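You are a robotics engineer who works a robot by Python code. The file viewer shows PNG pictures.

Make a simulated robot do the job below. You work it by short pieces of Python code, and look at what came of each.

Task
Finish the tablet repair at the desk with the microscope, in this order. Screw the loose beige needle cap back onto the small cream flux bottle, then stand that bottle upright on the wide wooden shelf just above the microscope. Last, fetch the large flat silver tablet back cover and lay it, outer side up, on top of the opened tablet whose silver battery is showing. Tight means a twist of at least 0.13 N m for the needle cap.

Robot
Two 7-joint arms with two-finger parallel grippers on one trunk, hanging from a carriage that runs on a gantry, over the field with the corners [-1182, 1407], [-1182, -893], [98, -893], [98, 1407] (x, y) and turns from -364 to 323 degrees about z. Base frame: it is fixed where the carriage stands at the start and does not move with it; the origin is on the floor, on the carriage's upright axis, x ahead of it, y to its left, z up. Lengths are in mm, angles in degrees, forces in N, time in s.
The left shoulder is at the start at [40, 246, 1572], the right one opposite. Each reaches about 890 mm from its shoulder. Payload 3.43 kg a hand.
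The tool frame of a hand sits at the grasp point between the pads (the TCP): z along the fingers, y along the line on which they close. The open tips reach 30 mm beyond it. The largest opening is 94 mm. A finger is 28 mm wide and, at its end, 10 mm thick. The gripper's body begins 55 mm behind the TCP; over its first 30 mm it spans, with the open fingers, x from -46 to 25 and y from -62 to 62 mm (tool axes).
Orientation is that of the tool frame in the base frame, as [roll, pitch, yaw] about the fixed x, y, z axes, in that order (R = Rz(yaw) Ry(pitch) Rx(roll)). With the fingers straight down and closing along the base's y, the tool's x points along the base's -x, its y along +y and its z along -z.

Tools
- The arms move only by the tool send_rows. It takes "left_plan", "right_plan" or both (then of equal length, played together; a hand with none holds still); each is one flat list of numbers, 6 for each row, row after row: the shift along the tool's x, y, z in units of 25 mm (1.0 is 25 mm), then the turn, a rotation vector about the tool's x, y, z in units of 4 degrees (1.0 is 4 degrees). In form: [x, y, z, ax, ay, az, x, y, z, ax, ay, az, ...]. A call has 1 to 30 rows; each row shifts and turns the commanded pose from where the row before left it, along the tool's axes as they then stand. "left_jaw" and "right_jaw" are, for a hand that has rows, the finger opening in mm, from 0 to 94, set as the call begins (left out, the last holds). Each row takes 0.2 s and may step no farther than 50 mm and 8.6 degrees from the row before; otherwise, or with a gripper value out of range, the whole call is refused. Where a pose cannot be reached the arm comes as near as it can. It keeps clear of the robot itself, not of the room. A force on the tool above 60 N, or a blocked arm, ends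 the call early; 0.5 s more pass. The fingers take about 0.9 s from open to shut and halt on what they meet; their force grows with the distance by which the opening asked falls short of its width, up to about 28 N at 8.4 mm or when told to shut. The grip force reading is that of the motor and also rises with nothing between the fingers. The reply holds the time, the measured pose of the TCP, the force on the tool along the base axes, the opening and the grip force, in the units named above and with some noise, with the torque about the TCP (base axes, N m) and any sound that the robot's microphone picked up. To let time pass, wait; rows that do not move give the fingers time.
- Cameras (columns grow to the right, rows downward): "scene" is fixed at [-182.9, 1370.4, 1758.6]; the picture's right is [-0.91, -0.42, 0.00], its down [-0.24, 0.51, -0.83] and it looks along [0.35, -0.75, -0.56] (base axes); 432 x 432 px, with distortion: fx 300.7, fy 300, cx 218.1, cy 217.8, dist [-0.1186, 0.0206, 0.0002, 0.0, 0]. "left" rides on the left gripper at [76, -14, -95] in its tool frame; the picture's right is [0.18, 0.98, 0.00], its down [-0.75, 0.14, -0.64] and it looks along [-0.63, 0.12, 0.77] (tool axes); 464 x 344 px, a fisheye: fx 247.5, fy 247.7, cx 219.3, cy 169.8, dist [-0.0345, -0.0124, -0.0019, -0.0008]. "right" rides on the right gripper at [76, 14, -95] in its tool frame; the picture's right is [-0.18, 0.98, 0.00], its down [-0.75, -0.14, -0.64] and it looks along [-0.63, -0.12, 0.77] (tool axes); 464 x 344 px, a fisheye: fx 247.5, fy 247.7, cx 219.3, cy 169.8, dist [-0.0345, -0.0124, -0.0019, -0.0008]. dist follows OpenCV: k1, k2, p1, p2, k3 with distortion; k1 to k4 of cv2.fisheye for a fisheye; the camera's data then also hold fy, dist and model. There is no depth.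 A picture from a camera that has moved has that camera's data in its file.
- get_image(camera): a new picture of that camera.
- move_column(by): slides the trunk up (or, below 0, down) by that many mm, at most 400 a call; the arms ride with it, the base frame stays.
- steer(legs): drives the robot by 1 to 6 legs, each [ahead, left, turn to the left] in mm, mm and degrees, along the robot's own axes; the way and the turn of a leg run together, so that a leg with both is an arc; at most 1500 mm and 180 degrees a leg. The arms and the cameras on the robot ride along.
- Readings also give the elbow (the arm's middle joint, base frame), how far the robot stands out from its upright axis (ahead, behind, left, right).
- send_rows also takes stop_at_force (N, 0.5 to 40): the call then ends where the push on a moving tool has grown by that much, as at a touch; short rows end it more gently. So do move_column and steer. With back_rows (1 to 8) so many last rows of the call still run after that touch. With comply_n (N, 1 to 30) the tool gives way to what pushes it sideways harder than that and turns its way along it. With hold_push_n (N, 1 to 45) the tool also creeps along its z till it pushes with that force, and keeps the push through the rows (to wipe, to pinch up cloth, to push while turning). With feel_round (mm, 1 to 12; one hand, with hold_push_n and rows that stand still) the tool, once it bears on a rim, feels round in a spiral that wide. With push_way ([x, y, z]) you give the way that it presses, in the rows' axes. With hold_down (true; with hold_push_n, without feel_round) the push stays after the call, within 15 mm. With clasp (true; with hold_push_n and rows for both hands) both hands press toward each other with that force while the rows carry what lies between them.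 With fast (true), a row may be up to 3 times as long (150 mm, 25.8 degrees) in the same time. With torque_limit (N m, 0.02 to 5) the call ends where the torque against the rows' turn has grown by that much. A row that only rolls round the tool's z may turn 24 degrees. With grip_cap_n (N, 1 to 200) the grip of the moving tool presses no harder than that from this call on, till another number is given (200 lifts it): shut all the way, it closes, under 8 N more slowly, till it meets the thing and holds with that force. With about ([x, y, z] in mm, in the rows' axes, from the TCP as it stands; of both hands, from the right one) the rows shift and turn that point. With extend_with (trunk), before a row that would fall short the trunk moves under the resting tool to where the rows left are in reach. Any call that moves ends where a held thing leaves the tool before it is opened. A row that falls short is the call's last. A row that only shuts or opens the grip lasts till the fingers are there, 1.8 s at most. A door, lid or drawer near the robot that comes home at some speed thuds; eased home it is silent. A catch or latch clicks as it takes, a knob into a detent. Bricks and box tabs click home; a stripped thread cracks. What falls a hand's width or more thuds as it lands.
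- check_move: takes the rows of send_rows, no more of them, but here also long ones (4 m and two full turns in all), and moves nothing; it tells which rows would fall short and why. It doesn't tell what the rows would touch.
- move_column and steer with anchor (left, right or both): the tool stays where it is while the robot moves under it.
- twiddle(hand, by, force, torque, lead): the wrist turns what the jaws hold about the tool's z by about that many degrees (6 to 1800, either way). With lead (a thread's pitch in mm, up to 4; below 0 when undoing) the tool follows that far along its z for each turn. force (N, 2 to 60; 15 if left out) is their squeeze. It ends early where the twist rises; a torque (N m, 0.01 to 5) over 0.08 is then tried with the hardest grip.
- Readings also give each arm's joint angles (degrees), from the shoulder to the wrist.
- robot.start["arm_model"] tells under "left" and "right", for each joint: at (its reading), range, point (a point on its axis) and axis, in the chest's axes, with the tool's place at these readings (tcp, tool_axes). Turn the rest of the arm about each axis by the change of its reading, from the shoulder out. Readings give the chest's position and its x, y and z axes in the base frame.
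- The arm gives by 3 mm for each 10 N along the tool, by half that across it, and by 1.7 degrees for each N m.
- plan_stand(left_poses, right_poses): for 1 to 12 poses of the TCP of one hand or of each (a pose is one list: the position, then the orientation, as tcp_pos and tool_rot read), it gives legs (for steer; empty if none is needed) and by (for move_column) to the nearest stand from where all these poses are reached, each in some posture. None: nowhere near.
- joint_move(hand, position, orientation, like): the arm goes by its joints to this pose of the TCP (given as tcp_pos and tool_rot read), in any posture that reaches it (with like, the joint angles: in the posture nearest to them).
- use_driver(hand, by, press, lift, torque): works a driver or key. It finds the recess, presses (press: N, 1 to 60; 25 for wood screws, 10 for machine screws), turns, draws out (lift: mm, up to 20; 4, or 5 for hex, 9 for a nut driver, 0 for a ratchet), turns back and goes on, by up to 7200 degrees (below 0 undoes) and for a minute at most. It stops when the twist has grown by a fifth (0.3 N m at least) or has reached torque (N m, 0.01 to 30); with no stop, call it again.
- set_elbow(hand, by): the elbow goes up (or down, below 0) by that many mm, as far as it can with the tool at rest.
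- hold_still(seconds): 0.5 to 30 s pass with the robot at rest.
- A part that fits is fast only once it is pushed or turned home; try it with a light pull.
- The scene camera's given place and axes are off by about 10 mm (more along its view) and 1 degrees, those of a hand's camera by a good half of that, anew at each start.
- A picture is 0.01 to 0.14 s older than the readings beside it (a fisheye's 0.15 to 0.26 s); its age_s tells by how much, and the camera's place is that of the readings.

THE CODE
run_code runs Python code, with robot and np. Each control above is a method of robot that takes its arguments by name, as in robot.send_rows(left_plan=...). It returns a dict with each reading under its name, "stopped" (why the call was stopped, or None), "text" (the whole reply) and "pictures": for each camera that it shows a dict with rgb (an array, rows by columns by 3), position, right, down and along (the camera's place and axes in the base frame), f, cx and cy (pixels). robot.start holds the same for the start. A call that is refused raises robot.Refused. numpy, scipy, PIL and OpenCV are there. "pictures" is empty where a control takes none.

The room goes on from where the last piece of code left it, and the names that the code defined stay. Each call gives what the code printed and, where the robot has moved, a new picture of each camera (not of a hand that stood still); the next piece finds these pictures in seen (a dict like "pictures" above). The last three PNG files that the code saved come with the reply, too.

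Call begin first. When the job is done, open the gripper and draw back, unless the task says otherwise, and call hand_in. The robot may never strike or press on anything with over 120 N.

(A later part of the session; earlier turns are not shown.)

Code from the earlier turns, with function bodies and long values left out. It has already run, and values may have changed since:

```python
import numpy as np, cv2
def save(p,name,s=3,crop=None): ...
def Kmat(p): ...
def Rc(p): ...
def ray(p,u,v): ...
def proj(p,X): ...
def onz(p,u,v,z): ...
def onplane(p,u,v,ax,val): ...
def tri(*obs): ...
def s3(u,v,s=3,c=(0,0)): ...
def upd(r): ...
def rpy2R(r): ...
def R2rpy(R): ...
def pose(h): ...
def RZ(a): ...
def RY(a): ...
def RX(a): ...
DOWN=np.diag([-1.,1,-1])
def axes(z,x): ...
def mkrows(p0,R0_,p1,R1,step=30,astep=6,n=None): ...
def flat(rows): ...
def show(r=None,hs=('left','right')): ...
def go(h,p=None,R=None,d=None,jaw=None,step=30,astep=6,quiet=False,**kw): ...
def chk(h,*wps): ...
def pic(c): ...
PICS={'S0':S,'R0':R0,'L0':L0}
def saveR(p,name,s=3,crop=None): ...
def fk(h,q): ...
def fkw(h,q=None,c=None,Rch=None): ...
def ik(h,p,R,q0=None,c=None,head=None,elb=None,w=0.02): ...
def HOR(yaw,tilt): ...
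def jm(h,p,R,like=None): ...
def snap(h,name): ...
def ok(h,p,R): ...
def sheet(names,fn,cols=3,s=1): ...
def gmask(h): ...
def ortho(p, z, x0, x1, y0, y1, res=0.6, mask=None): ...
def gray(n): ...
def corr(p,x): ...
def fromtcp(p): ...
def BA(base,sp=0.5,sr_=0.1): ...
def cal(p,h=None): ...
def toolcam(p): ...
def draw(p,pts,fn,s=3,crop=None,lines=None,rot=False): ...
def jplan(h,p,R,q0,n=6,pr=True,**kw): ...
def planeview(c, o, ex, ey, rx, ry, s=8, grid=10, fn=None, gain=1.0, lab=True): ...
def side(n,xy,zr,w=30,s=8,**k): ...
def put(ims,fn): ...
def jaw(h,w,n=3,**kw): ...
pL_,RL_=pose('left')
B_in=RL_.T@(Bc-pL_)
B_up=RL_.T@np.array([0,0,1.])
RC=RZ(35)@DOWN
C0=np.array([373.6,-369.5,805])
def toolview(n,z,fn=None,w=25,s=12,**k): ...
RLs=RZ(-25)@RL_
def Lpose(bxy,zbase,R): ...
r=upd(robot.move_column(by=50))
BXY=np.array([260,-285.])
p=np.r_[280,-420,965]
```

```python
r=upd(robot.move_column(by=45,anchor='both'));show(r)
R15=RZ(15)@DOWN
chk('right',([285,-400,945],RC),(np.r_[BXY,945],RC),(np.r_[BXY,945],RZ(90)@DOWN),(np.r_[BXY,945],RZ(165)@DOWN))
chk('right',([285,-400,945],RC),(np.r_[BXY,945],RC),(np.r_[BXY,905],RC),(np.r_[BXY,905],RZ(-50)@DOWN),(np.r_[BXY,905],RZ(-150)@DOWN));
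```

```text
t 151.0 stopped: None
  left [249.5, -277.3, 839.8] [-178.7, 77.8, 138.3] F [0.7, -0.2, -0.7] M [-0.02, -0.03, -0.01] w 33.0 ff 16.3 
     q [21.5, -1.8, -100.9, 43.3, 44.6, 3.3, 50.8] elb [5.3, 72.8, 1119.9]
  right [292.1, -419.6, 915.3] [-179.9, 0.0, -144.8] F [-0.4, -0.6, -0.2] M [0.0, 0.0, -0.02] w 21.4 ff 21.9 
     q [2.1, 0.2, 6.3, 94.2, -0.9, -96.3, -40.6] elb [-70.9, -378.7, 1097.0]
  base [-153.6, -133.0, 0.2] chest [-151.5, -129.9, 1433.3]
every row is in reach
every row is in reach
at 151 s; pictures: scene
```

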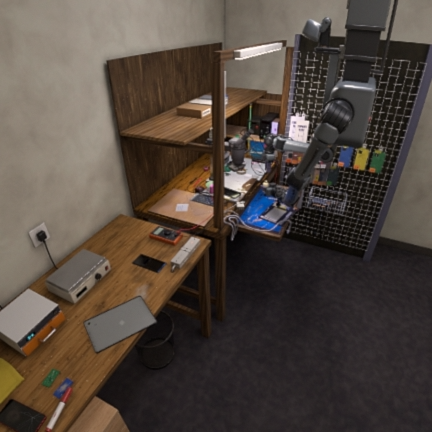

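```python
go('right',[285,-400,947],RC,quiet=True)
go('right',np.r_[BXY+[1,-0.5],947],RC,step=15,stop_at_force=4)
snap('right','r18')
def roll(deg,dz=0,step=12,**kw):
    n=max(1,int(np.ceil(abs(deg)/step)))
    r=upd(robot.send_rows(right_plan=[0,0,dz/n/25,0,0,deg/n/4]*n,**kw));show(r,('right',));return r
roll(-60);snap('right','r19')
roll(-60);snap('right','r20')
def top(n,xy,z,w=25,s=9,**k): return planeview(cal(PICS[n]),[xy[0],xy[1],z],[0,-1,0],[1,0,0],(-w,w),(-w,w),s,5,**k)
put([top(n,BXY,881,gain=1.3) for n in('r18','r19','r20')],'a.png')
```

```text
t 157.0 stopped: None
  right [261.0, -286.2, 947.1] [-179.9, 0.0, -145.3] F [-0.7, -0.2, 0.1] M [0.0, 0.01, 0.01] w 21.4 ff 22.1 
     q [-0.5, 2.6, -17.8, 102.6, 11.2, -101.5, -27.8] elb [-86.3, -382.4, 1097.3]
  base [-153.6, -133.0, 0.2] chest [-152.0, -129.6, 1435.9]
t 158.9 stopped: None
  right [261.4, -286.0, 947.4] [-179.8, 0.0, -85.3] F [-0.1, 0.0, 0.8] M [0.02, -0.01, 0.01] w 21.4 ff 22.1 
     q [-1.6, -2.5, -8.9, 102.5, -13.8, -101.5, -72.4] elb [-91.5, -357.5, 1095.7]
  base [-153.6, -133.0, 0.2] chest [-151.9, -129.6, 1435.9]
t 160.8 stopped: None
  right [261.1, -284.9, 947.5] [-179.9, -0.1, -25.2] F [-0.1, 0.6, 0.2] M [0.0, -0.02, -0.01] w 21.4 ff 21.9 
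     q [-0.5, -8.1, -0.1, 100.8, -38.3, -103.0, -117.3] elb [-84.5, -327.5, 1100.3]
  base [-153.6, -133.0, 0.2] chest [-151.9, -129.6, 1435.9]
at 161 s; pictures: scene, right, a.png
```

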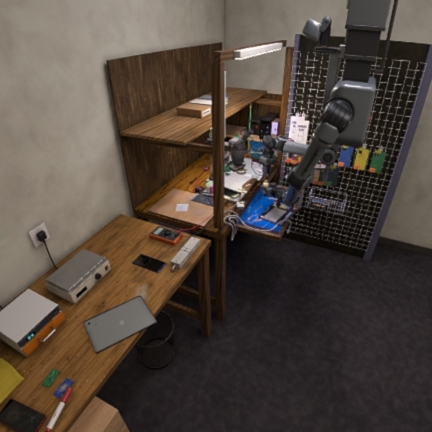

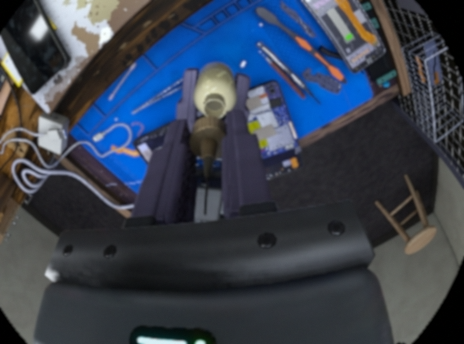

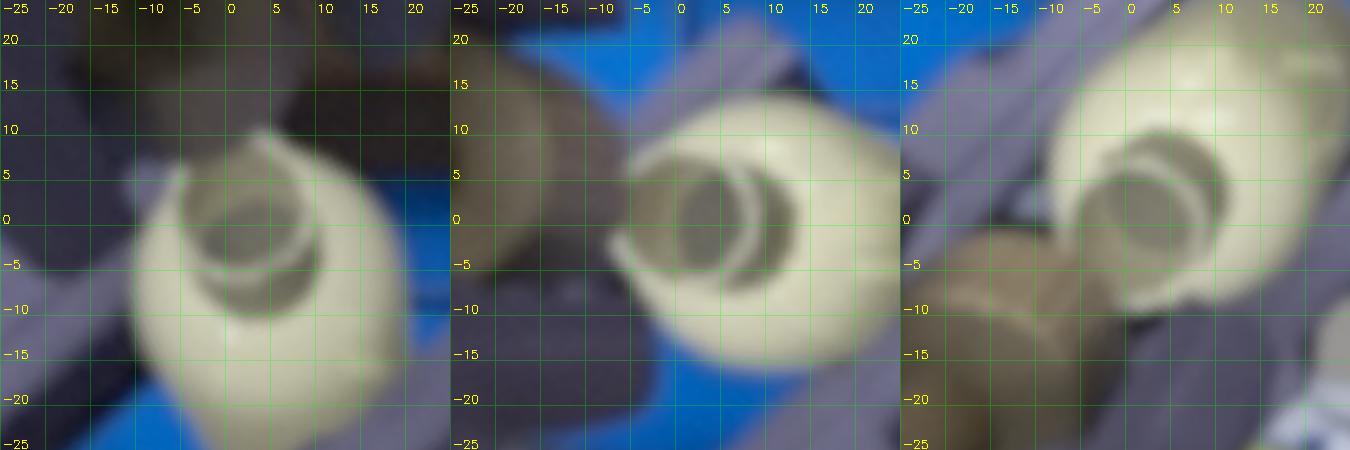

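```python
NK=np.array([260.5,-287.2]);RS=RZ(155)@DOWN
go('right',np.r_[NK,921],RS,step=6,stop_at_force=3)
upd(robot.hold_still(seconds=0.6));show(None)
snap('right','r21');snap('left','l21')
put([toolview('r21',31,gain=1.4),toolview('r21',52,gain=1.4)],'a.png')
side('l21',NK,(840,900),30,10,fn='b.png',gain=1.4);
```

```text
t 162.8 stopped: None
  right [260.7, -288.5, 921.0] [180.0, 0.0, -24.8] F [-0.3, 0.2, 0.1] M [0.01, -0.02, -0.01] w 21.4 ff 21.9 
     q [-0.4, -5.1, -1.6, 96.9, -38.4, -98.3, -115.5] elb [-86.5, -344.8, 1097.2]
  base [-153.6, -133.0, 0.2] chest [-152.0, -129.7, 1435.9]
  left [249.8, -277.2, 841.6] [-179.0, 77.9, 138.1] F [-0.8, -0.8, -0.1] M [-0.05, 0.0, 0.0] w 33.0 ff 16.5 
     q [21.3, -2.1, -100.9, 42.8, 44.6, 3.6, 50.9] elb [4.8, 71.8, 1121.5]
  right [260.5, -288.3, 921.0] [180.0, 0.0, -24.8] F [0.5, -0.3, 0.3] M [0.01, 0.05, 0.06] w 21.4 ff 21.5 
     q [-0.5, -5.2, -1.6, 96.9, -38.4, -98.3, -115.5] elb [-82.1, -343.5, 1100.7]
  base [-153.6, -133.0, 0.2] chest [-152.0, -129.6, 1435.9]
view dir [0.804, -0.594, 0.0] right [-0.594, -0.804, 0.0] cam [ 154.4 -208.8  781.7]
at 164 s; pictures: scene, right, a.png, b.png
```

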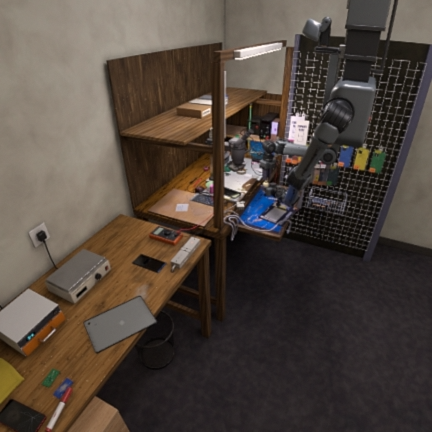

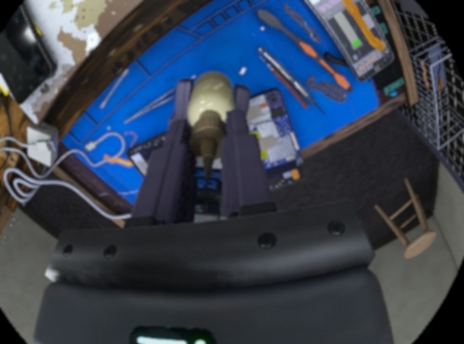

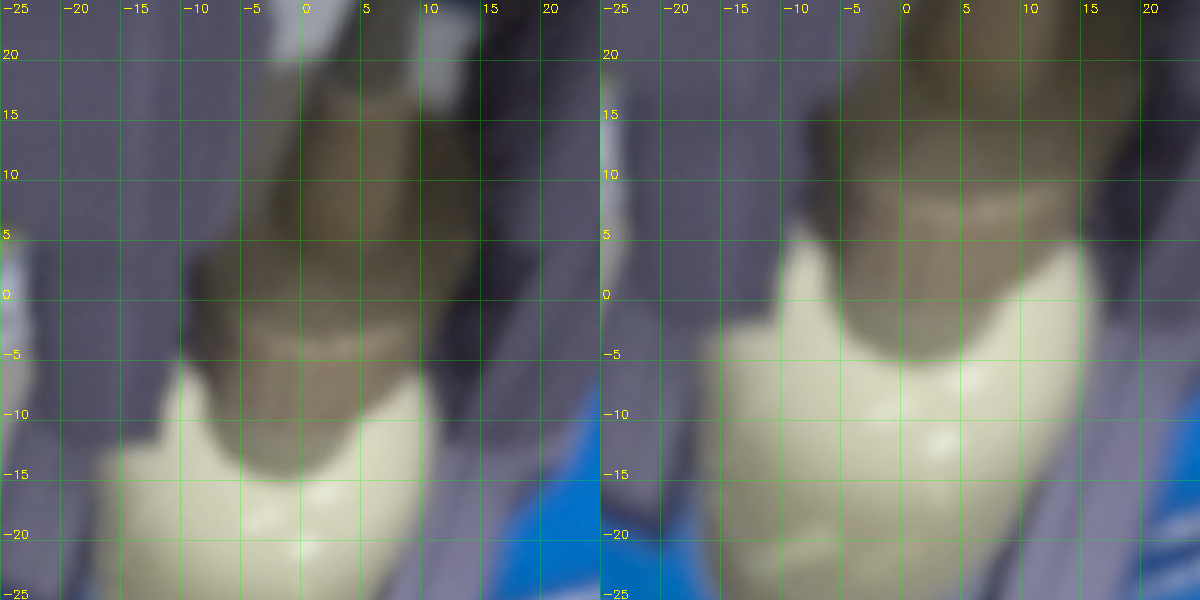

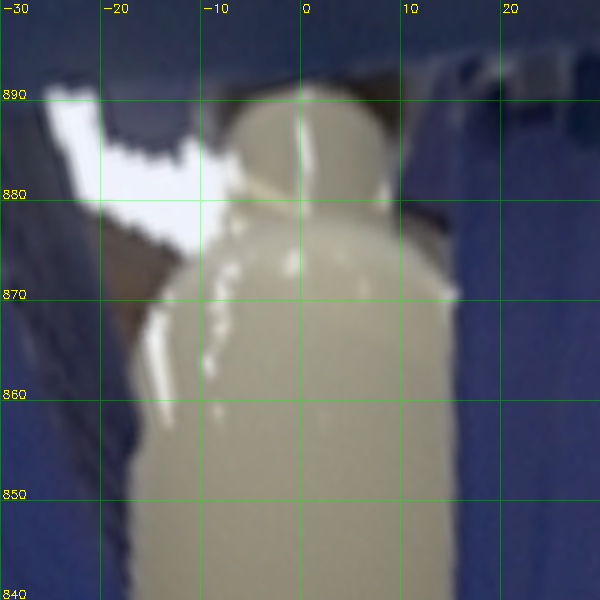

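```python
def rel(h,d,n=1,rot=(0,0,0),**kw):
    r=upd(robot.send_rows(**{h+'_plan':([x/n/25 for x in d]+[x/n/4 for x in rot])*n},**kw));show(r,(h,));return r
rel('right',[-0.8,-1.0,2],2)
r=rel('right',[0,0,18],24,stop_at_force=2.5)
snap('right','r22');snap('left','l22')
put([toolview('r22',31,gain=1.4),side('l22',NK,(845,895),25,12,gain=1.4)],'a.png')
```

```text
t 165.2 stopped: None
  right [261.1, -287.3, 919.4] [180.0, 0.1, -24.8] F [-0.3, 0.5, -0.7] M [0.01, 0.0, -0.01] w 21.4 ff 22.0 
     q [-0.5, -4.9, -2.0, 96.6, -38.3, -97.9, -115.1] elb [-82.7, -346.9, 1096.6]
  base [-153.6, -133.0, 0.2] chest [-152.0, -129.6, 1435.9]
t 169.4 stopped: stopped in row 19 (right hand): the force on the tool changed by as much as was asked; the commanded pose now lies on the row's line, as far along as the tool got
  right [260.2, -286.1, 907.3] [-179.8, 0.1, -24.8] F [0.2, 0.0, 1.2] M [0.05, 0.07, 0.0] w 21.4 ff 22.5 
     q [-0.3, -3.7, -3.0, 94.7, -38.2, -95.8, -114.2] elb [-82.4, -351.9, 1100.7]
  base [-153.6, -133.0, 0.2] chest [-152.0, -129.6, 1435.9]
view dir [0.802, -0.598, 0.0] right [-0.598, -0.802, 0.0] cam [ 154.6 -208.2  781.3]
at 170 s; pictures: scene, right, a.png
```

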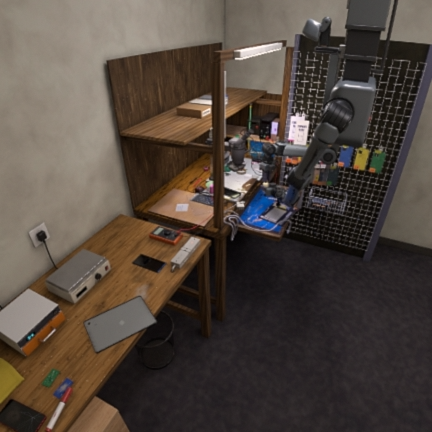

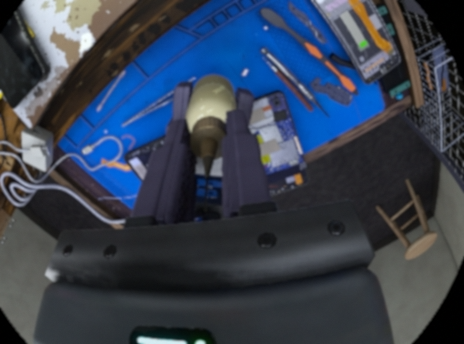

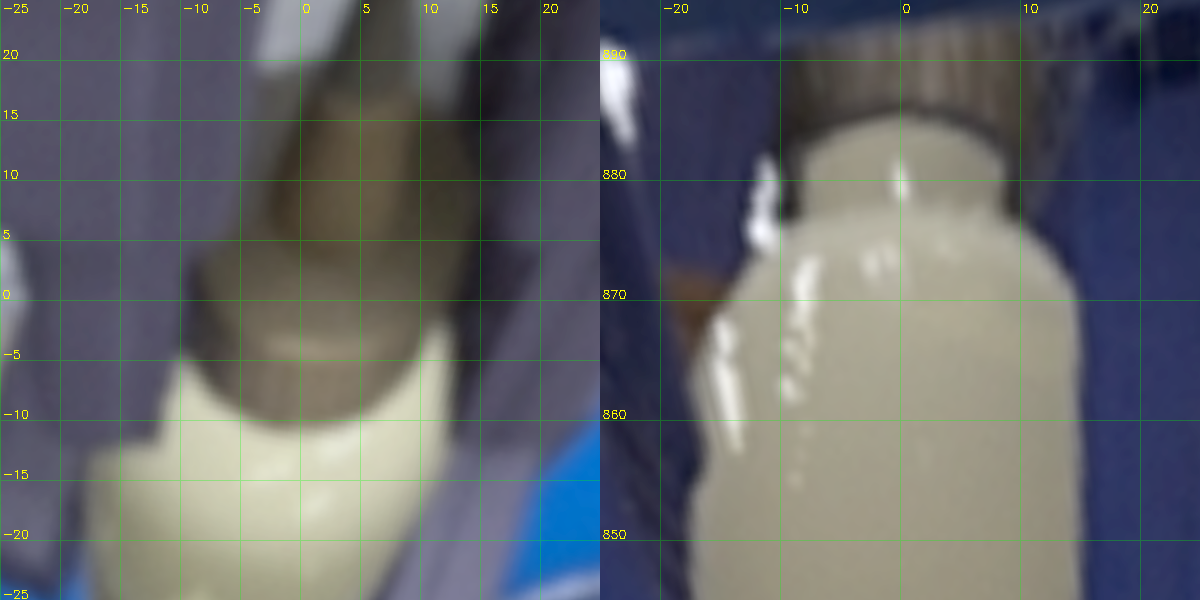

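```python
r=roll(120,step=6,hold_push_n=3,torque_limit=0.17);print(r['text'])
snap('right','r23');snap('left','l23')
put([toolview('r23',31,gain=1.4),side('l23',NK,(845,895),25,12,gain=1.4)],'a.png')
```

```text
t 175.0 stopped: None
  right [262.2, -286.4, 905.2] [179.6, -0.3, -145.4] F [2.6, 1.4, 2.2] M [0.09, 0.12, 0.01] w 21.4 ff 21.9 
     q [-0.9, 1.4, -17.1, 96.0, 13.6, -95.1, -31.1] elb [-88.8, -375.9, 1097.7]
  base [-153.5, -133.0, 0.2] chest [-151.9, -129.6, 1435.9]
time: 175.0
left_tcp_pos: [249.6, -276.8, 841.1]
left_tool_rot: [179.9, 78.2, 137.0]
left_contact_force: [-2.5, -0.1, -3.6]
left_moment: [0.02, -0.22, -0.05]
left_grip_width: 33.0
left_finger_force: 16.8
left_joint angles: [21.2, -2.3, -100.9, 42.2, 44.9, 4.0, 50.8]
left_elbow: [3.7, 74.1, 1119.3]
right_tcp_pos: [262.2, -286.4, 905.2]
right_tool_rot: [179.6, -0.3, -145.4]
right_contact_force: [2.6, 1.4, 2.2]
right_moment: [0.09, 0.12, 0.01]
right_grip_width: 21.4
right_finger_force: 21.9
right_joint angles: [-0.9, 1.4, -17.1, 96.0, 13.6, -95.1, -31.1]
right_elbow: [-88.8, -375.9, 1097.7]
right joints allow a turn about the tool's z of: [250.0, -210.0]
trunk travel left (down, up): [-589.0, 192.0]
robot x, y, heading: [-153.5, -133.0, 0.2]
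stands out: [462.0, 94.0, 306.0, 308.0]
chest position: [-151.9, -129.6, 1435.9]
chest axes: [[1.0, -0.0001, 0.0], [0.0001, 1.0, 0.0], [0.0, 0.0, 1.0]]
view dir [0.803, -0.595, 0.0] right [-0.595, -0.803, 0.0] cam [ 154.  -208.3  779.8]
at 176 s; pictures: scene, right, a.png
```

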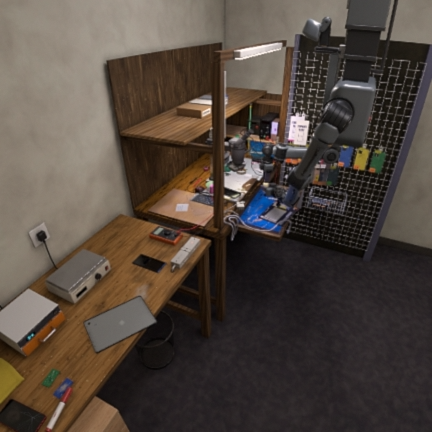

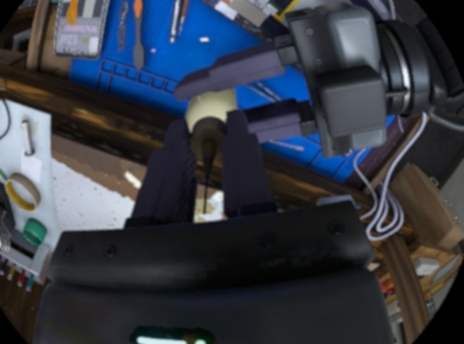

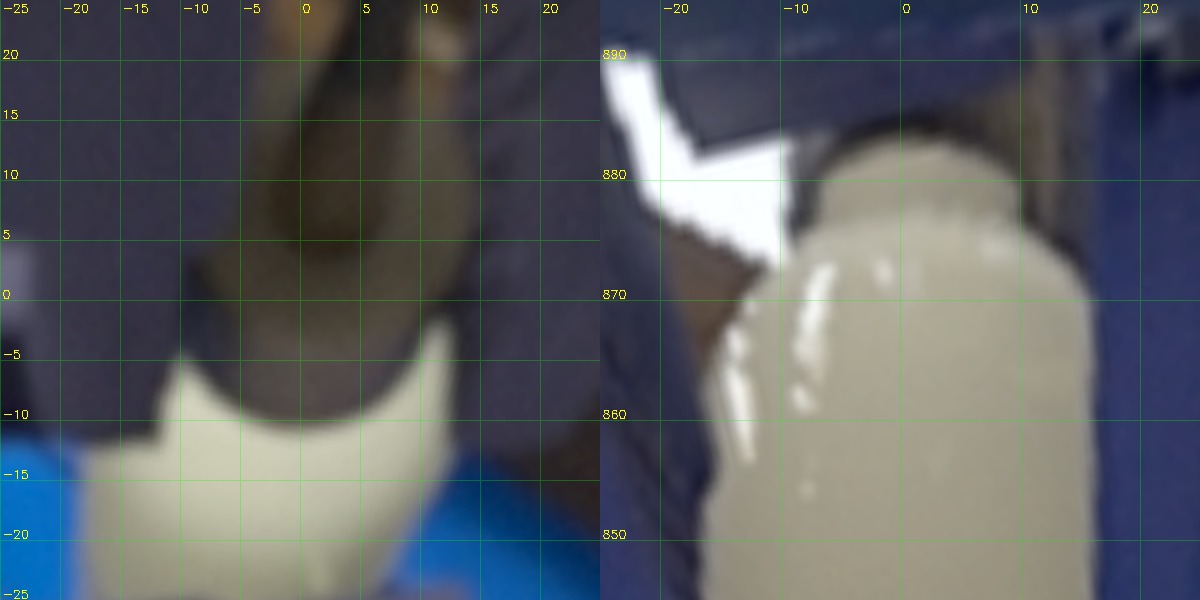

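```python
def relw(h,d,n=1,**kw):
    return rel(h,pose(h)[1].T@np.array(d,float),n,**kw)
def feel(t=1.0):
    r=upd(robot.hold_still(seconds=t));print('R F',r['right_contact_force'],'M',r['right_moment'],'| L F',r['left_contact_force'],'M',r['left_moment'],'z',r['right_tcp_pos'],r['left_tcp_pos']);return r
feel()
relw('right',[0.7,0.2,0]);feel()
r=roll(120,step=6,hold_push_n=3,torque_limit=0.17);feel()
snap('right','r24');snap('left','l24')
put([toolview('r24',31,gain=1.4),side('l24',NK,(845,895),25,12,gain=1.4)],'a.png')
```

```text
R F [2.6, 0.6, 3.1] M [0.12, 0.12, 0.01] | L F [-2.0, -1.6, -2.5] M [0.04, -0.23, -0.05] z [261.9, -286.3, 905.3] [248.8, -277.2, 840.2]
t 177.2 stopped: None
  right [262.0, -286.3, 905.2] [179.7, -0.2, -145.4] F [1.6, 1.0, 3.1] M [0.11, 0.14, 0.03] w 21.4 ff 22.1 
     q [-1.0, 1.4, -17.2, 96.1, 13.6, -95.1, -31.0] elb [-88.8, -375.9, 1097.7]
  base [-153.6, -133.0, 0.2] chest [-152.0, -129.6, 1435.9]
R F [0.2, -0.6, 2.5] M [0.08, 0.11, 0.01] | L F [-1.0, 0.5, -2.5] M [-0.02, -0.15, 0.01] z [262.3, -285.9, 905.3] [249.1, -276.8, 840.2]
t 182.6 stopped: None
  right [262.2, -287.3, 903.9] [-179.6, 0.2, 94.9] F [-0.8, -2.8, 3.9] M [-0.12, 0.2, 0.0] w 21.4 ff 22.5 
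     q [6.4, 3.9, -30.8, 89.2, 65.4, -97.4, 50.2] elb [-48.4, -385.2, 1104.5]
  base [-153.5, -133.0, 0.2] chest [-151.9, -129.5, 1435.9]
R F [-0.3, -1.9, 3.2] M [-0.09, 0.22, 0.03] | L F [0.5, 1.9, -4.2] M [-0.02, -0.14, -0.01] z [262.1, -287.4, 903.8] [249.3, -275.7, 840.2]
view dir [0.799, -0.601, 0.0] right [-0.601, -0.799, 0.0] cam [ 154.2 -207.3  779.8]
at 185 s; pictures: scene, right, a.png
```

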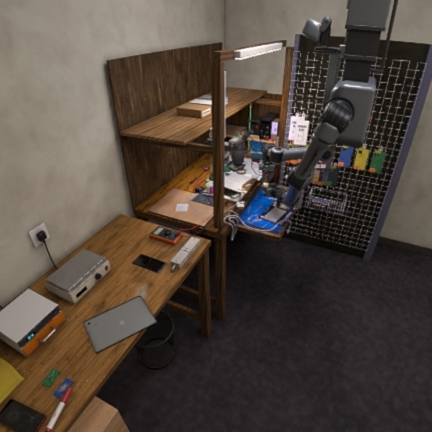

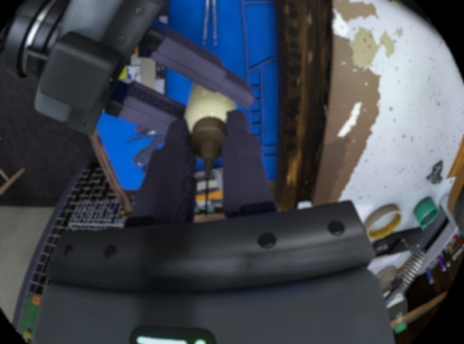

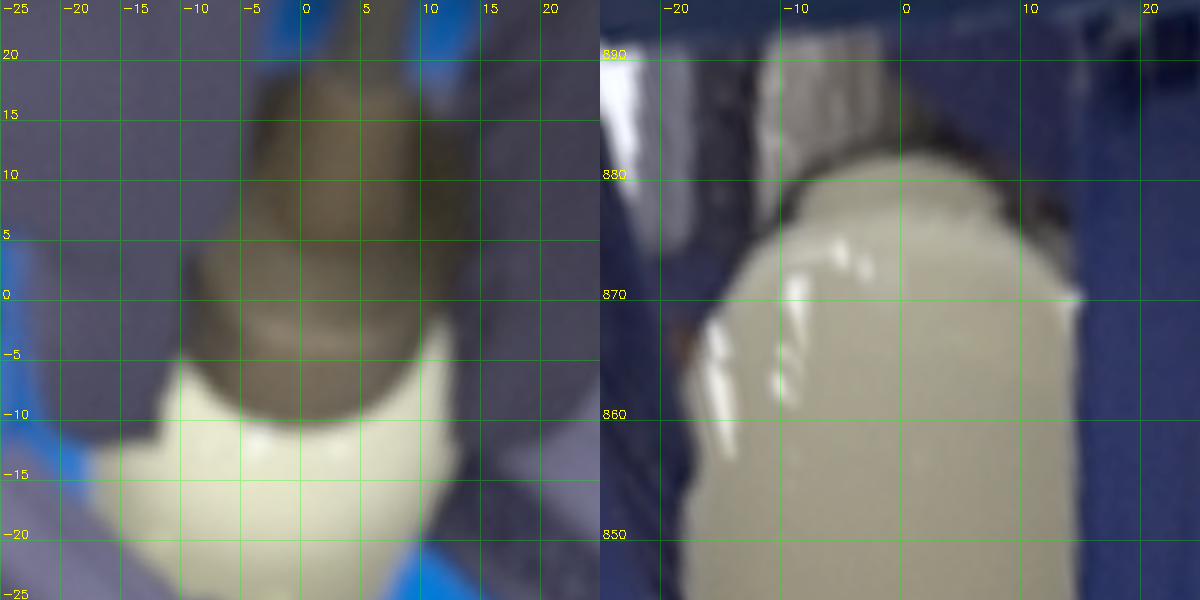

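```python
def relax():
    r=feel();F=np.array(r['right_contact_force']);M=np.array(r['right_moment'])-np.cross([0,0,-0.025],F)
    Rl=pose('left')[1];d=-np.r_[F[:2],0]*0.25;rv=-np.r_[M[:2],0]*3.0
    upd(robot.send_rows(left_plan=[float(x) for x in np.r_[Rl.T@d/25,Rl.T@rv/4]],about=[float(x) for x in B_in+75*B_up]));feel()
relax()
r=roll(100,step=5,hold_push_n=2,torque_limit=0.17);feel();print([l for l in r['text'].split('\n') if 'allow' in l])
snap('right','r25');snap('left','l25')
put([toolview('r25',31,gain=1.4),side('l25',NK,(845,895),25,12,gain=1.4)],'a.png')
```

```text
R F [-1.2, -2.6, 4.1] M [-0.11, 0.27, 0.04] | L F [0.4, 2.2, -4.3] M [-0.02, -0.17, 0.06] z [262.1, -287.4, 903.8] [249.3, -275.7, 840.2]
R F [-1.4, -2.9, 5.1] M [-0.04, 0.12, 0.01] | L F [0.6, 1.5, -3.3] M [-0.03, -0.09, 0.01] z [262.3, -287.3, 904.2] [250.0, -275.5, 840.5]
t 191.8 stopped: None
  right [259.8, -285.5, 904.1] [180.0, 0.4, -4.9] F [-3.6, -0.7, 0.8] M [0.15, 0.13, 0.11] w 21.4 ff 22.0 
     q [10.8, 4.3, -35.6, 84.3, 84.6, -99.9, 134.9] elb [-24.4, -383.0, 1107.8]
  base [-153.5, -133.0, 0.2] chest [-152.0, -129.5, 1435.9]
R F [-1.4, 0.3, -0.1] M [0.16, 0.1, 0.06] | L F [1.9, 0.4, -0.7] M [-0.14, -0.02, -0.07] z [259.8, -285.8, 904.3] [252.2, -277.4, 840.6]
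["right joints allow a turn about the tool's z of: [30.0, -360.0]"]
view dir [0.793, -0.609, 0.0] right [-0.609, -0.793, 0.0] cam [ 157.8 -208.4  779.6]
at 194 s; pictures: scene, right, a.png
```

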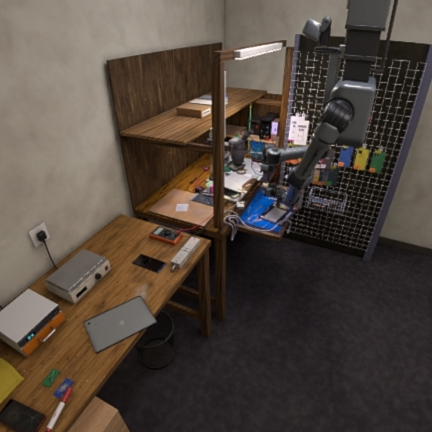

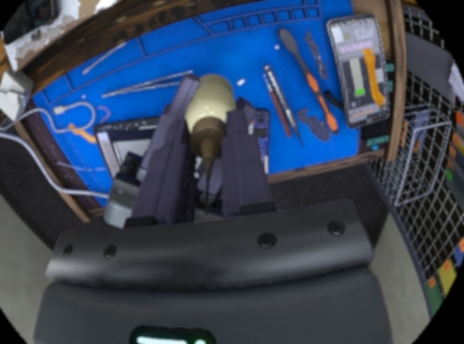

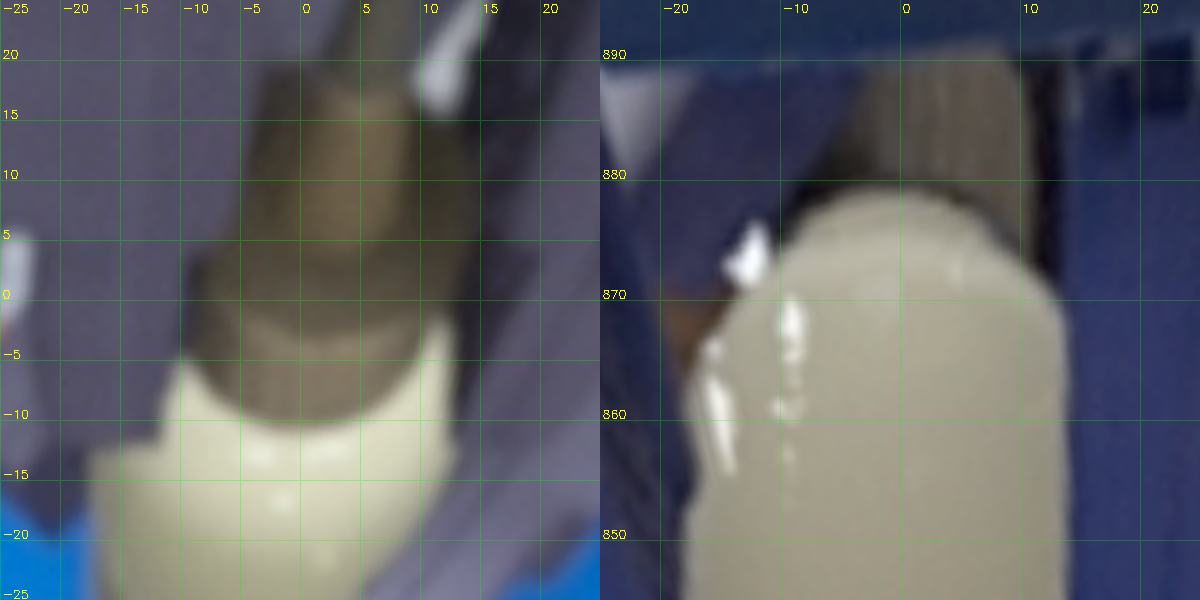

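```python
jaw('right',32,3)
roll(-220,step=15)
feel()
snap('right','r26');snap('left','l26')
put([toolview('r26',19,gain=1.4),side('l26',NK,(845,895),25,12,gain=1.4)],'a.png')
```

```text
t 194.7 stopped: None
  right [262.7, -285.8, 902.9] [180.0, 0.4, -4.8] F [-0.2, 0.5, 0.2] M [-0.01, -0.04, 0.0] w 31.8 ff 0.0 
     q [10.9, 4.2, -35.4, 84.2, 84.6, -99.9, 134.7] elb [-25.7, -382.0, 1107.3]
  base [-153.6, -133.0, 0.2] chest [-152.0, -129.6, 1435.9]
t 198.2 stopped: None
  right [262.4, -286.1, 902.5] [-179.8, -0.2, -144.7] F [0.1, -0.7, 0.0] M [-0.02, -0.01, -0.01] w 31.8 ff 0.1 
     q [-1.1, -1.4, -8.0, 95.2, -21.8, -94.6, -5.6] elb [-88.1, -363.4, 1097.0]
  base [-153.6, -133.0, 0.2] chest [-152.1, -129.7, 1435.9]
R F [-0.2, 0.5, 0.4] M [-0.04, 0.03, 0.03] | L F [-0.3, 0.0, -0.2] M [0.0, -0.03, -0.02] z [262.8, -286.1, 902.6] [251.3, -276.2, 840.3]
view dir [0.795, -0.607, 0.0] right [-0.607, -0.795, 0.0] cam [ 156.6 -207.8  779.5]
at 200 s; pictures: scene, right, a.png
```

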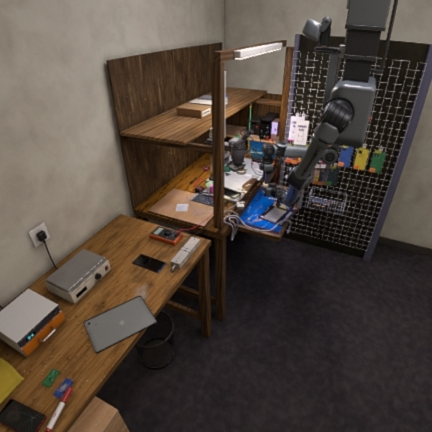

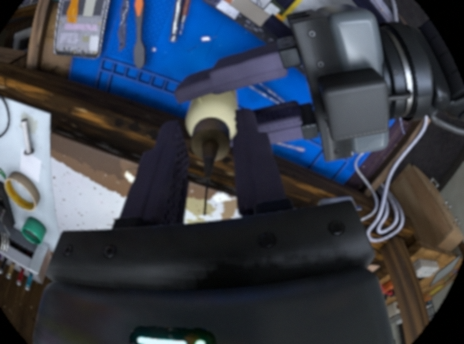

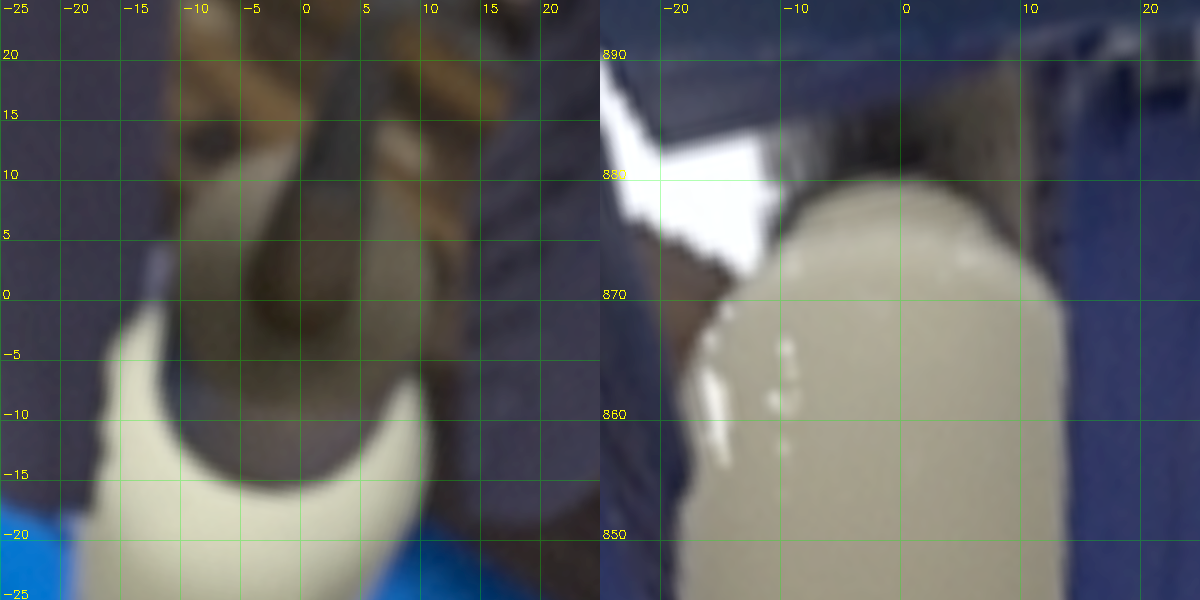

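```python
jaw('right',0,4,grip_cap_n=27);feel()
tot=0
for i in range(12):
    r=upd(robot.send_rows(right_plan=[0,0,0.025/25,0,0,3/4]*2+[0.]*6*3,torque_limit=0.25));tot+=6
    r2=upd(robot.hold_still(seconds=0.6))
    print(tot,r['stopped'],r['right_moment'],r2['right_moment'],r2['left_moment'],r2['right_contact_force'],r2['right_tool_rot'][2])
    if r['stopped'] or (r['right_moment'][2]+r2['right_moment'][2])/2>0.185: break
```

```text
t 201.5 stopped: None
  right [262.7, -286.0, 902.6] [-179.9, -0.1, -145.1] F [0.5, 0.8, 0.1] M [0.03, 0.0, -0.01] w 22.0 ff 27.7 
     q [-1.1, -1.5, -8.0, 95.2, -21.7, -94.7, -5.4] elb [-88.1, -363.4, 1097.0]
  base [-153.6, -133.0, 0.2] chest [-152.0, -129.6, 1435.9]
R F [-0.9, 0.2, 0.0] M [0.05, 0.0, 0.01] | L F [0.6, -1.5, 0.0] M [0.01, -0.01, -0.04] z [262.7, -285.9, 902.6] [251.4, -276.4, 840.4]
6 None [-0.01, 0.05, 0.12] [-0.02, 0.0, 0.19] [-0.03, -0.01, -0.12] [-0.9, -1.6, 0.0] -150.6
12 None [-0.02, 0.01, 0.21] [-0.04, 0.01, 0.18] [-0.01, 0.02, -0.22] [-0.5, -0.5, 0.3] -156.5
at 206 s; pictures: scene, right
```

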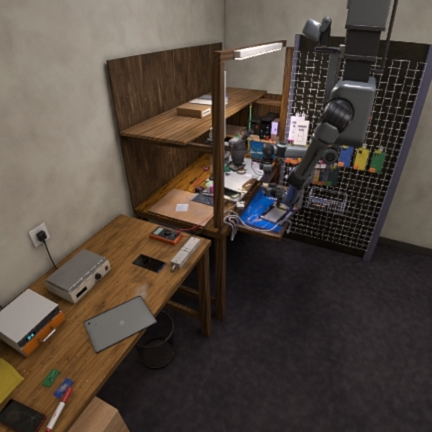

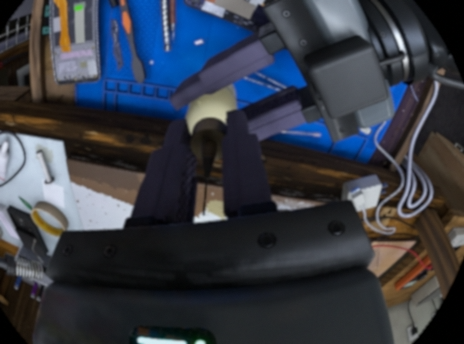

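```python
def mavg(n=8):
    a=[];b=[]
    for i in range(n):
        r=upd(robot.hold_still(seconds=0.5));a.append(r['right_moment']+r['right_contact_force']);b.append(r['left_moment']+r['left_contact_force'])
    print('R',np.mean(a,0).round(3).tolist(),'\nL',np.mean(b,0).round(3).tolist())
mavg()
```

```text
R [-0.014, 0.028, 0.189, -0.312, -0.65, 0.238] 
L [-0.019, -0.001, -0.175, 0.462, 0.5, -0.213]
at 210 s; pictures: scene
```

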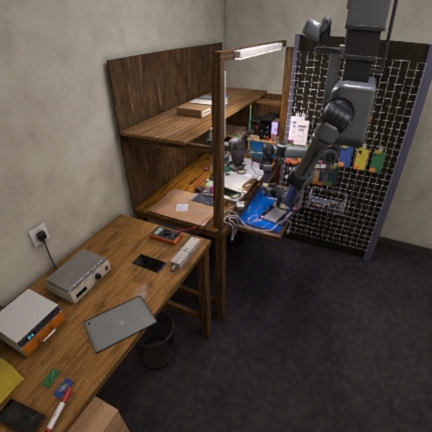

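```python
r=upd(robot.send_rows(right_plan=[0,0,0,0,0,1.5/4]*2+[0.]*6*2,torque_limit=0.08));print(r['stopped'],[l for l in r['text'].split('\n') if 'sound' in l or 'heard' in l]);mavg(6)
jaw('right',45,4)
go('right',d=[0,0,45],step=10,stop_at_force=4)
snap('right','r27')
p_,R_=pose('right')
go('right',p_+R_[:,0]*60,step=15,stop_at_force=4)
snap('right','r28');snap('left','l28')
put([side('r28',[262,-286],(800,950),35,6,gain=1.3),side('l28',[262,-286],(780,930),35,6,gain=1.3)],'a.png')
```

```text
None []
R [-0.02, 0.06, 0.212, -0.283, 0.067, -0.1] 
L [0.012, -0.07, -0.213, 0.35, -0.267, 0.583]
t 216.0 stopped: None
  right [262.3, -286.1, 902.5] [-180.0, -0.1, -160.1] F [-0.3, -0.5, 0.1] M [-0.03, 0.01, 0.01] w 44.9 ff 0.0 
     q [-1.5, -1.0, -9.6, 95.6, -14.8, -94.6, 4.4] elb [-90.8, -365.2, 1096.0]
  base [-153.6, -133.0, 0.2] chest [-152.0, -129.6, 1435.9]
t 218.8 stopped: None
  right [260.7, -285.5, 948.7] [-180.0, -0.2, -160.1] F [-0.4, 0.1, 0.0] M [-0.01, 0.04, 0.0] w 44.9 ff 0.1 
     q [-0.9, -6.2, -2.9, 101.3, -30.2, -102.6, 12.5] elb [-85.4, -335.4, 1097.1]
  base [-153.6, -133.0, 0.2] chest [-152.0, -129.6, 1436.2]
t 220.7 stopped: None
  right [247.5, -293.1, 948.9] [-180.0, -0.1, -160.1] F [-0.2, 0.2, 0.3] M [0.0, -0.01, -0.02] w 44.9 ff 0.0 
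     q [-2.8, -8.9, 1.6, 103.4, -40.5, -103.6, 17.8] elb [-97.6, -324.3, 1101.6]
  base [-153.6, -133.0, 0.2] chest [-152.0, -129.7, 1435.8]
view dir [0.989, 0.15, 0.0] right [0.15, -0.989, 0.0] cam [ 172.2 -299.7 1046. ]
view dir [0.806, -0.592, 0.0] right [-0.592, -0.806, 0.0] cam [ 156.  -208.1  779.6]
at 222 s; pictures: scene, right, a.png
```

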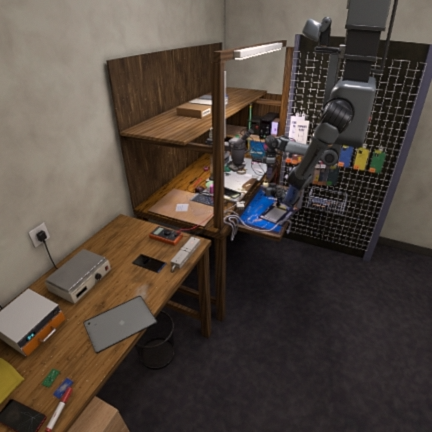

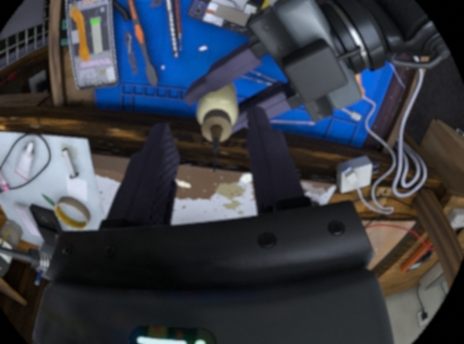

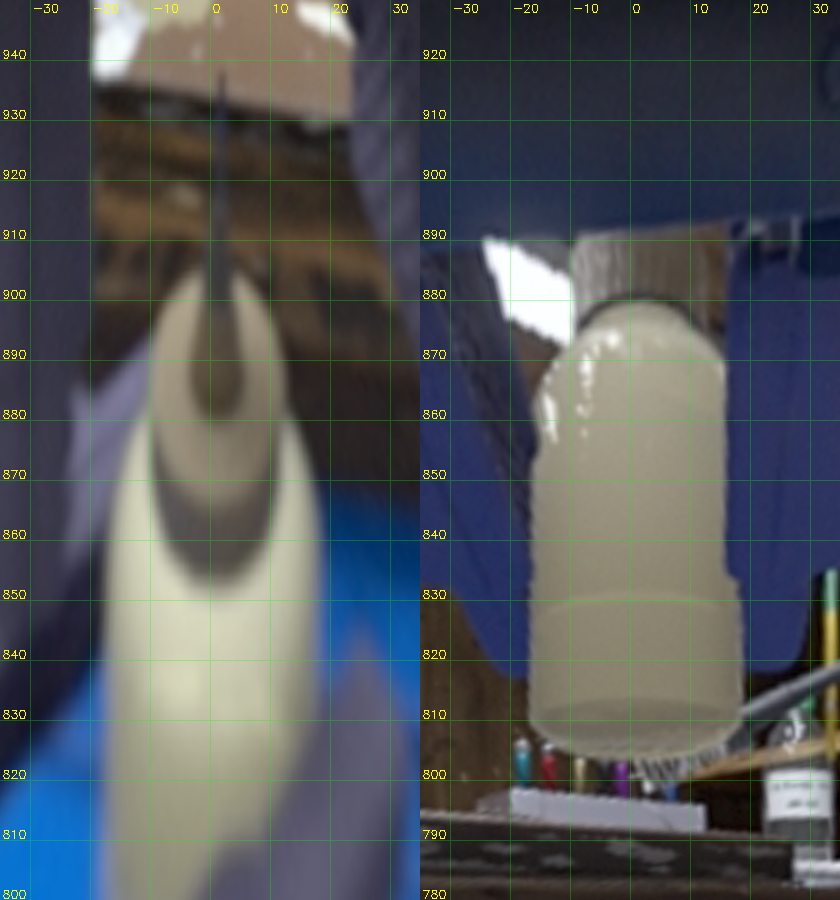

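```python
go('right',[262,-287,950],RZ(20)@DOWN,quiet=True)
roll(-65)
p_,R_=pose('right');print(R_[:,0])
if ok('right',p_+R_[:,0]*150,R_): go('right',p_+R_[:,0]*150,step=15,stop_at_force=4)
snap('right','r29')
side('r29',[262,-286],(800,950),35,6,gain=1.3,fn='a.png');
```

```text
t 222.8 stopped: None
  right [260.2, -286.9, 950.0] [180.0, -0.2, -159.0] F [-0.2, 0.4, -0.1] M [0.02, 0.05, 0.0] w 44.9 ff 0.0 
     q [-0.2, -8.8, 1.0, 100.8, -40.2, -103.8, 17.4] elb [-82.6, -324.8, 1100.3]
  base [-153.6, -133.0, 0.2] chest [-152.0, -129.6, 1435.8]
[-0.9 -0.4  0. ]
NOT OK [ 120.2 -340.7  950.5] right hand would fall short: row 1, 2, 3, 4 (row 1: the arm would meet the robot's body; short by 36.0 mm and 0.0 degrees; another posture of the arm reaches the last pose; with extend_with the robot looks for a place from which the rows are in reach)
view dir [0.993, 0.118, 0.0] right [0.118, -0.993, 0.0] cam [ 185.2 -295.1 1047.3]
at 223 s; pictures: scene, right, a.png
```

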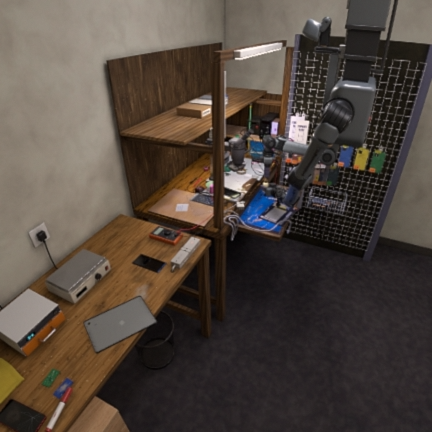

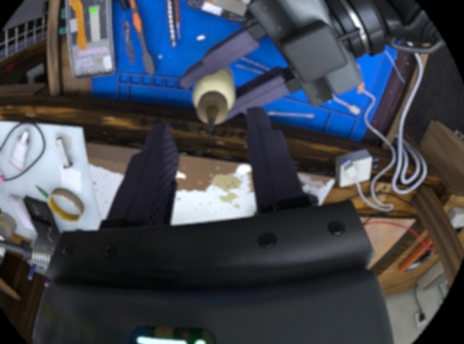

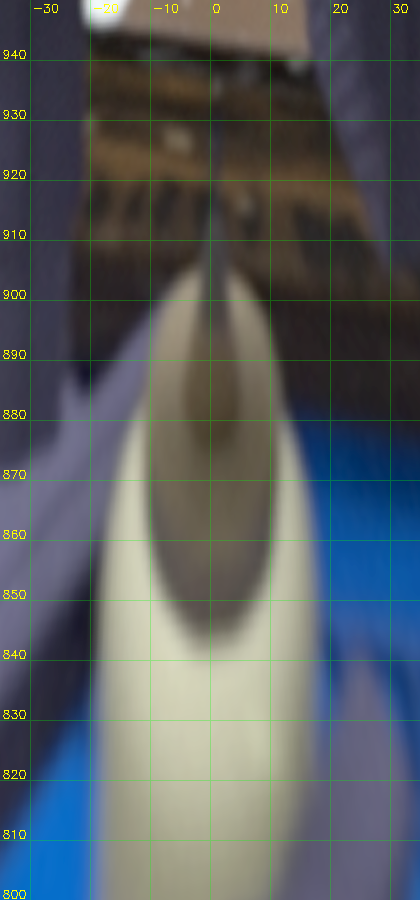

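```python
r=upd(robot.move_column(by=30,anchor='left'));show(r)
p_,R_=pose('right')
print(ok('right',p_+[20,-150,0],R_), ok('right',p_+[20,-150,0],R_@RY(0)), ok('right',p_+[50,-150,10],RY(-20)@R_))
```

```text
t 224.4 stopped: None
  left [251.3, -276.3, 840.4] [178.3, 78.4, 135.4] F [0.1, -1.7, 0.2] M [-0.01, 0.0, 0.03] w 33.0 ff 16.9 
     q [19.4, -6.7, -99.9, 32.4, 45.6, 8.4, 53.2] elb [-5.3, 44.5, 1134.7]
  right [260.1, -286.0, 963.3] [180.0, -0.2, -159.0] F [0.8, 0.2, -0.1] M [-0.03, -0.01, 0.0] w 44.9 ff 0.1 
     q [-0.1, -9.0, 1.3, 100.6, -41.2, -103.8, 18.1] elb [-80.0, -326.0, 1115.6]
  base [-153.6, -133.0, 0.2] chest [-151.9, -130.5, 1450.8]
NOT OK [ 280.1 -436.   963.3] right hand would fall short: row 1, 2, 3, 4 (row 1: the arm would meet the robot's body; short by 37.0 mm and 0.0 degrees; another posture of the arm reaches the last pose; with extend_with the robot looks for a place from which the rows are in reach)
NOT OK [ 280.1 -436.   963.3] right hand would fall short: row 1, 2, 3, 4 (row 1: the arm would meet the robot's body; short by 37.0 mm and 0.0 degrees; another posture of the arm reaches the last pose; with extend_with the robot looks for a place from which the rows are in reach)
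False False True
at 224 s; pictures: scene, right
```

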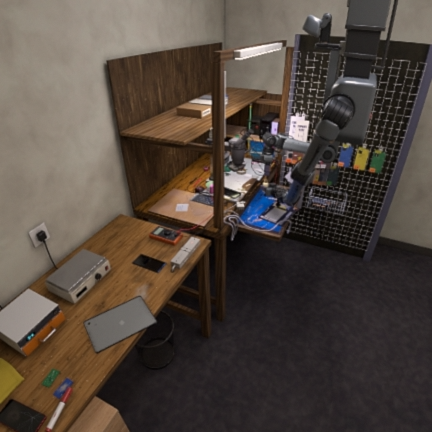

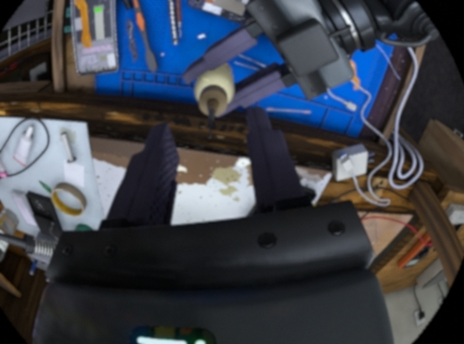

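```python
p_,R_=pose('right')
Rn=R_@RY(-18); pw=p_-R_[:,2]*190; pn=pw+Rn[:,2]*190;print(pn,Rn[:,2])
if ok('right',pn,Rn):
    go('right',pn,Rn,step=12,stop_at_force=3)
    go('right',pn+[-20,-110,15],RZ(10)@RY(-25)@DOWN,step=20)
    go('right',[200,-470,1000],RZ(10)@RY(-35)@DOWN,step=25)
```

```text
[ 314.9 -264.9  972.4] [ 0.3  0.1 -1. ]
t 227.1 stopped: None
  right [315.4, -264.7, 973.0] [-179.8, 17.9, -159.0] F [0.7, -0.5, 0.3] M [-0.03, -0.01, 0.0] w 44.9 ff 0.1 
     q [1.0, 0.0, -6.6, 101.1, -38.5, -83.1, 24.6] elb [-75.2, -373.5, 1112.7]
  base [-153.5, -133.0, 0.2] chest [-151.8, -130.5, 1450.8]
t 228.7 stopped: None
  right [296.1, -373.8, 988.4] [179.6, 24.9, -170.0] F [0.0, -0.4, -0.3] M [0.01, 0.01, 0.02] w 44.9 ff 0.0 
     q [-7.0, -1.2, 11.8, 110.8, -45.6, -76.6, 24.9] elb [-122.9, -372.4, 1112.8]
  base [-153.5, -133.0, 0.2] chest [-151.9, -130.4, 1451.3]
t 230.4 stopped: None
  right [199.6, -470.1, 998.7] [-179.9, 35.0, -169.8] F [-0.7, 0.1, 0.4] M [0.0, -0.02, 0.05] w 44.9 ff 0.1 
     q [-19.0, -6.0, 38.3, 122.1, -69.5, -55.9, 26.7] elb [-201.1, -362.9, 1120.7]
  base [-153.5, -133.0, 0.2] chest [-151.8, -130.4, 1451.3]
at 230 s; pictures: scene, right
```

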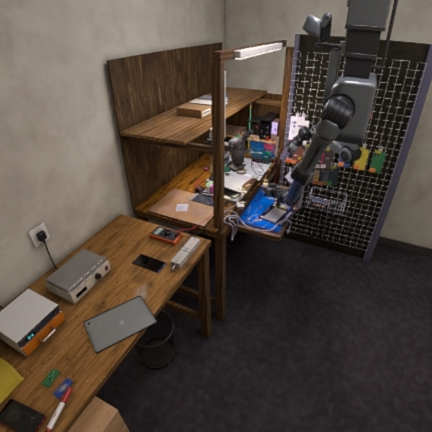

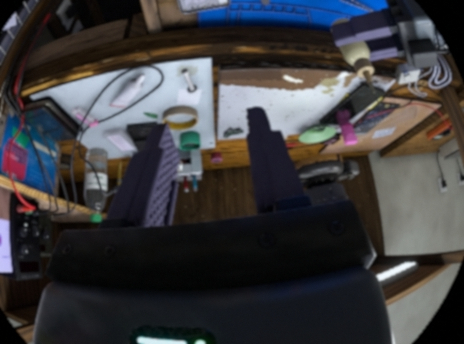

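```python
RLp=RZ(-8)@RL_
go('left',Lpose([240,-220],860,RLp),RLp,step=20,astep=3)
r=upd(robot.move_column(by=160));show(r)
chk('left',(Lpose([280,-170],1310,RLp),RLp),(Lpose([578,-265],1290,RLp),RLp),(Lpose([578,-265],1268,RLp),RLp))
chk('right',([280,-500,1340],RZ(25)@RY(-45)@DOWN));
```

```text
t 232.1 stopped: None
  left [226.6, -213.7, 896.5] [-179.6, 77.7, 154.3] F [0.1, -0.6, 0.3] M [-0.01, 0.0, 0.01] w 33.0 ff 16.0 
     q [16.4, 7.4, -98.6, 64.6, 59.6, -11.5, 38.8] elb [-18.0, 127.8, 1123.5]
  base [-153.5, -133.0, 0.2] chest [-151.9, -130.5, 1451.3]
t 234.5 stopped: None
  left [227.0, -213.6, 1055.9] [-179.8, 77.6, 154.2] F [-0.6, 0.8, -0.5] M [-0.02, 0.05, -0.03] w 33.0 ff 15.9 
     q [17.0, 7.4, -99.6, 64.7, 60.1, -12.3, 39.3] elb [-18.0, 129.4, 1284.5]
  right [198.5, -471.5, 1158.6] [-179.7, 35.0, -169.9] F [0.1, 0.3, 0.4] M [0.0, 0.02, -0.02] w 44.9 ff 0.0 
     q [-19.2, -5.9, 38.1, 122.4, -69.5, -56.0, 27.1] elb [-199.2, -360.6, 1281.2]
  base [-153.6, -133.0, 0.2] chest [-151.5, -130.6, 1609.2]
every row is in reach
every row is in reach
at 234 s; pictures: scene, right, left
```

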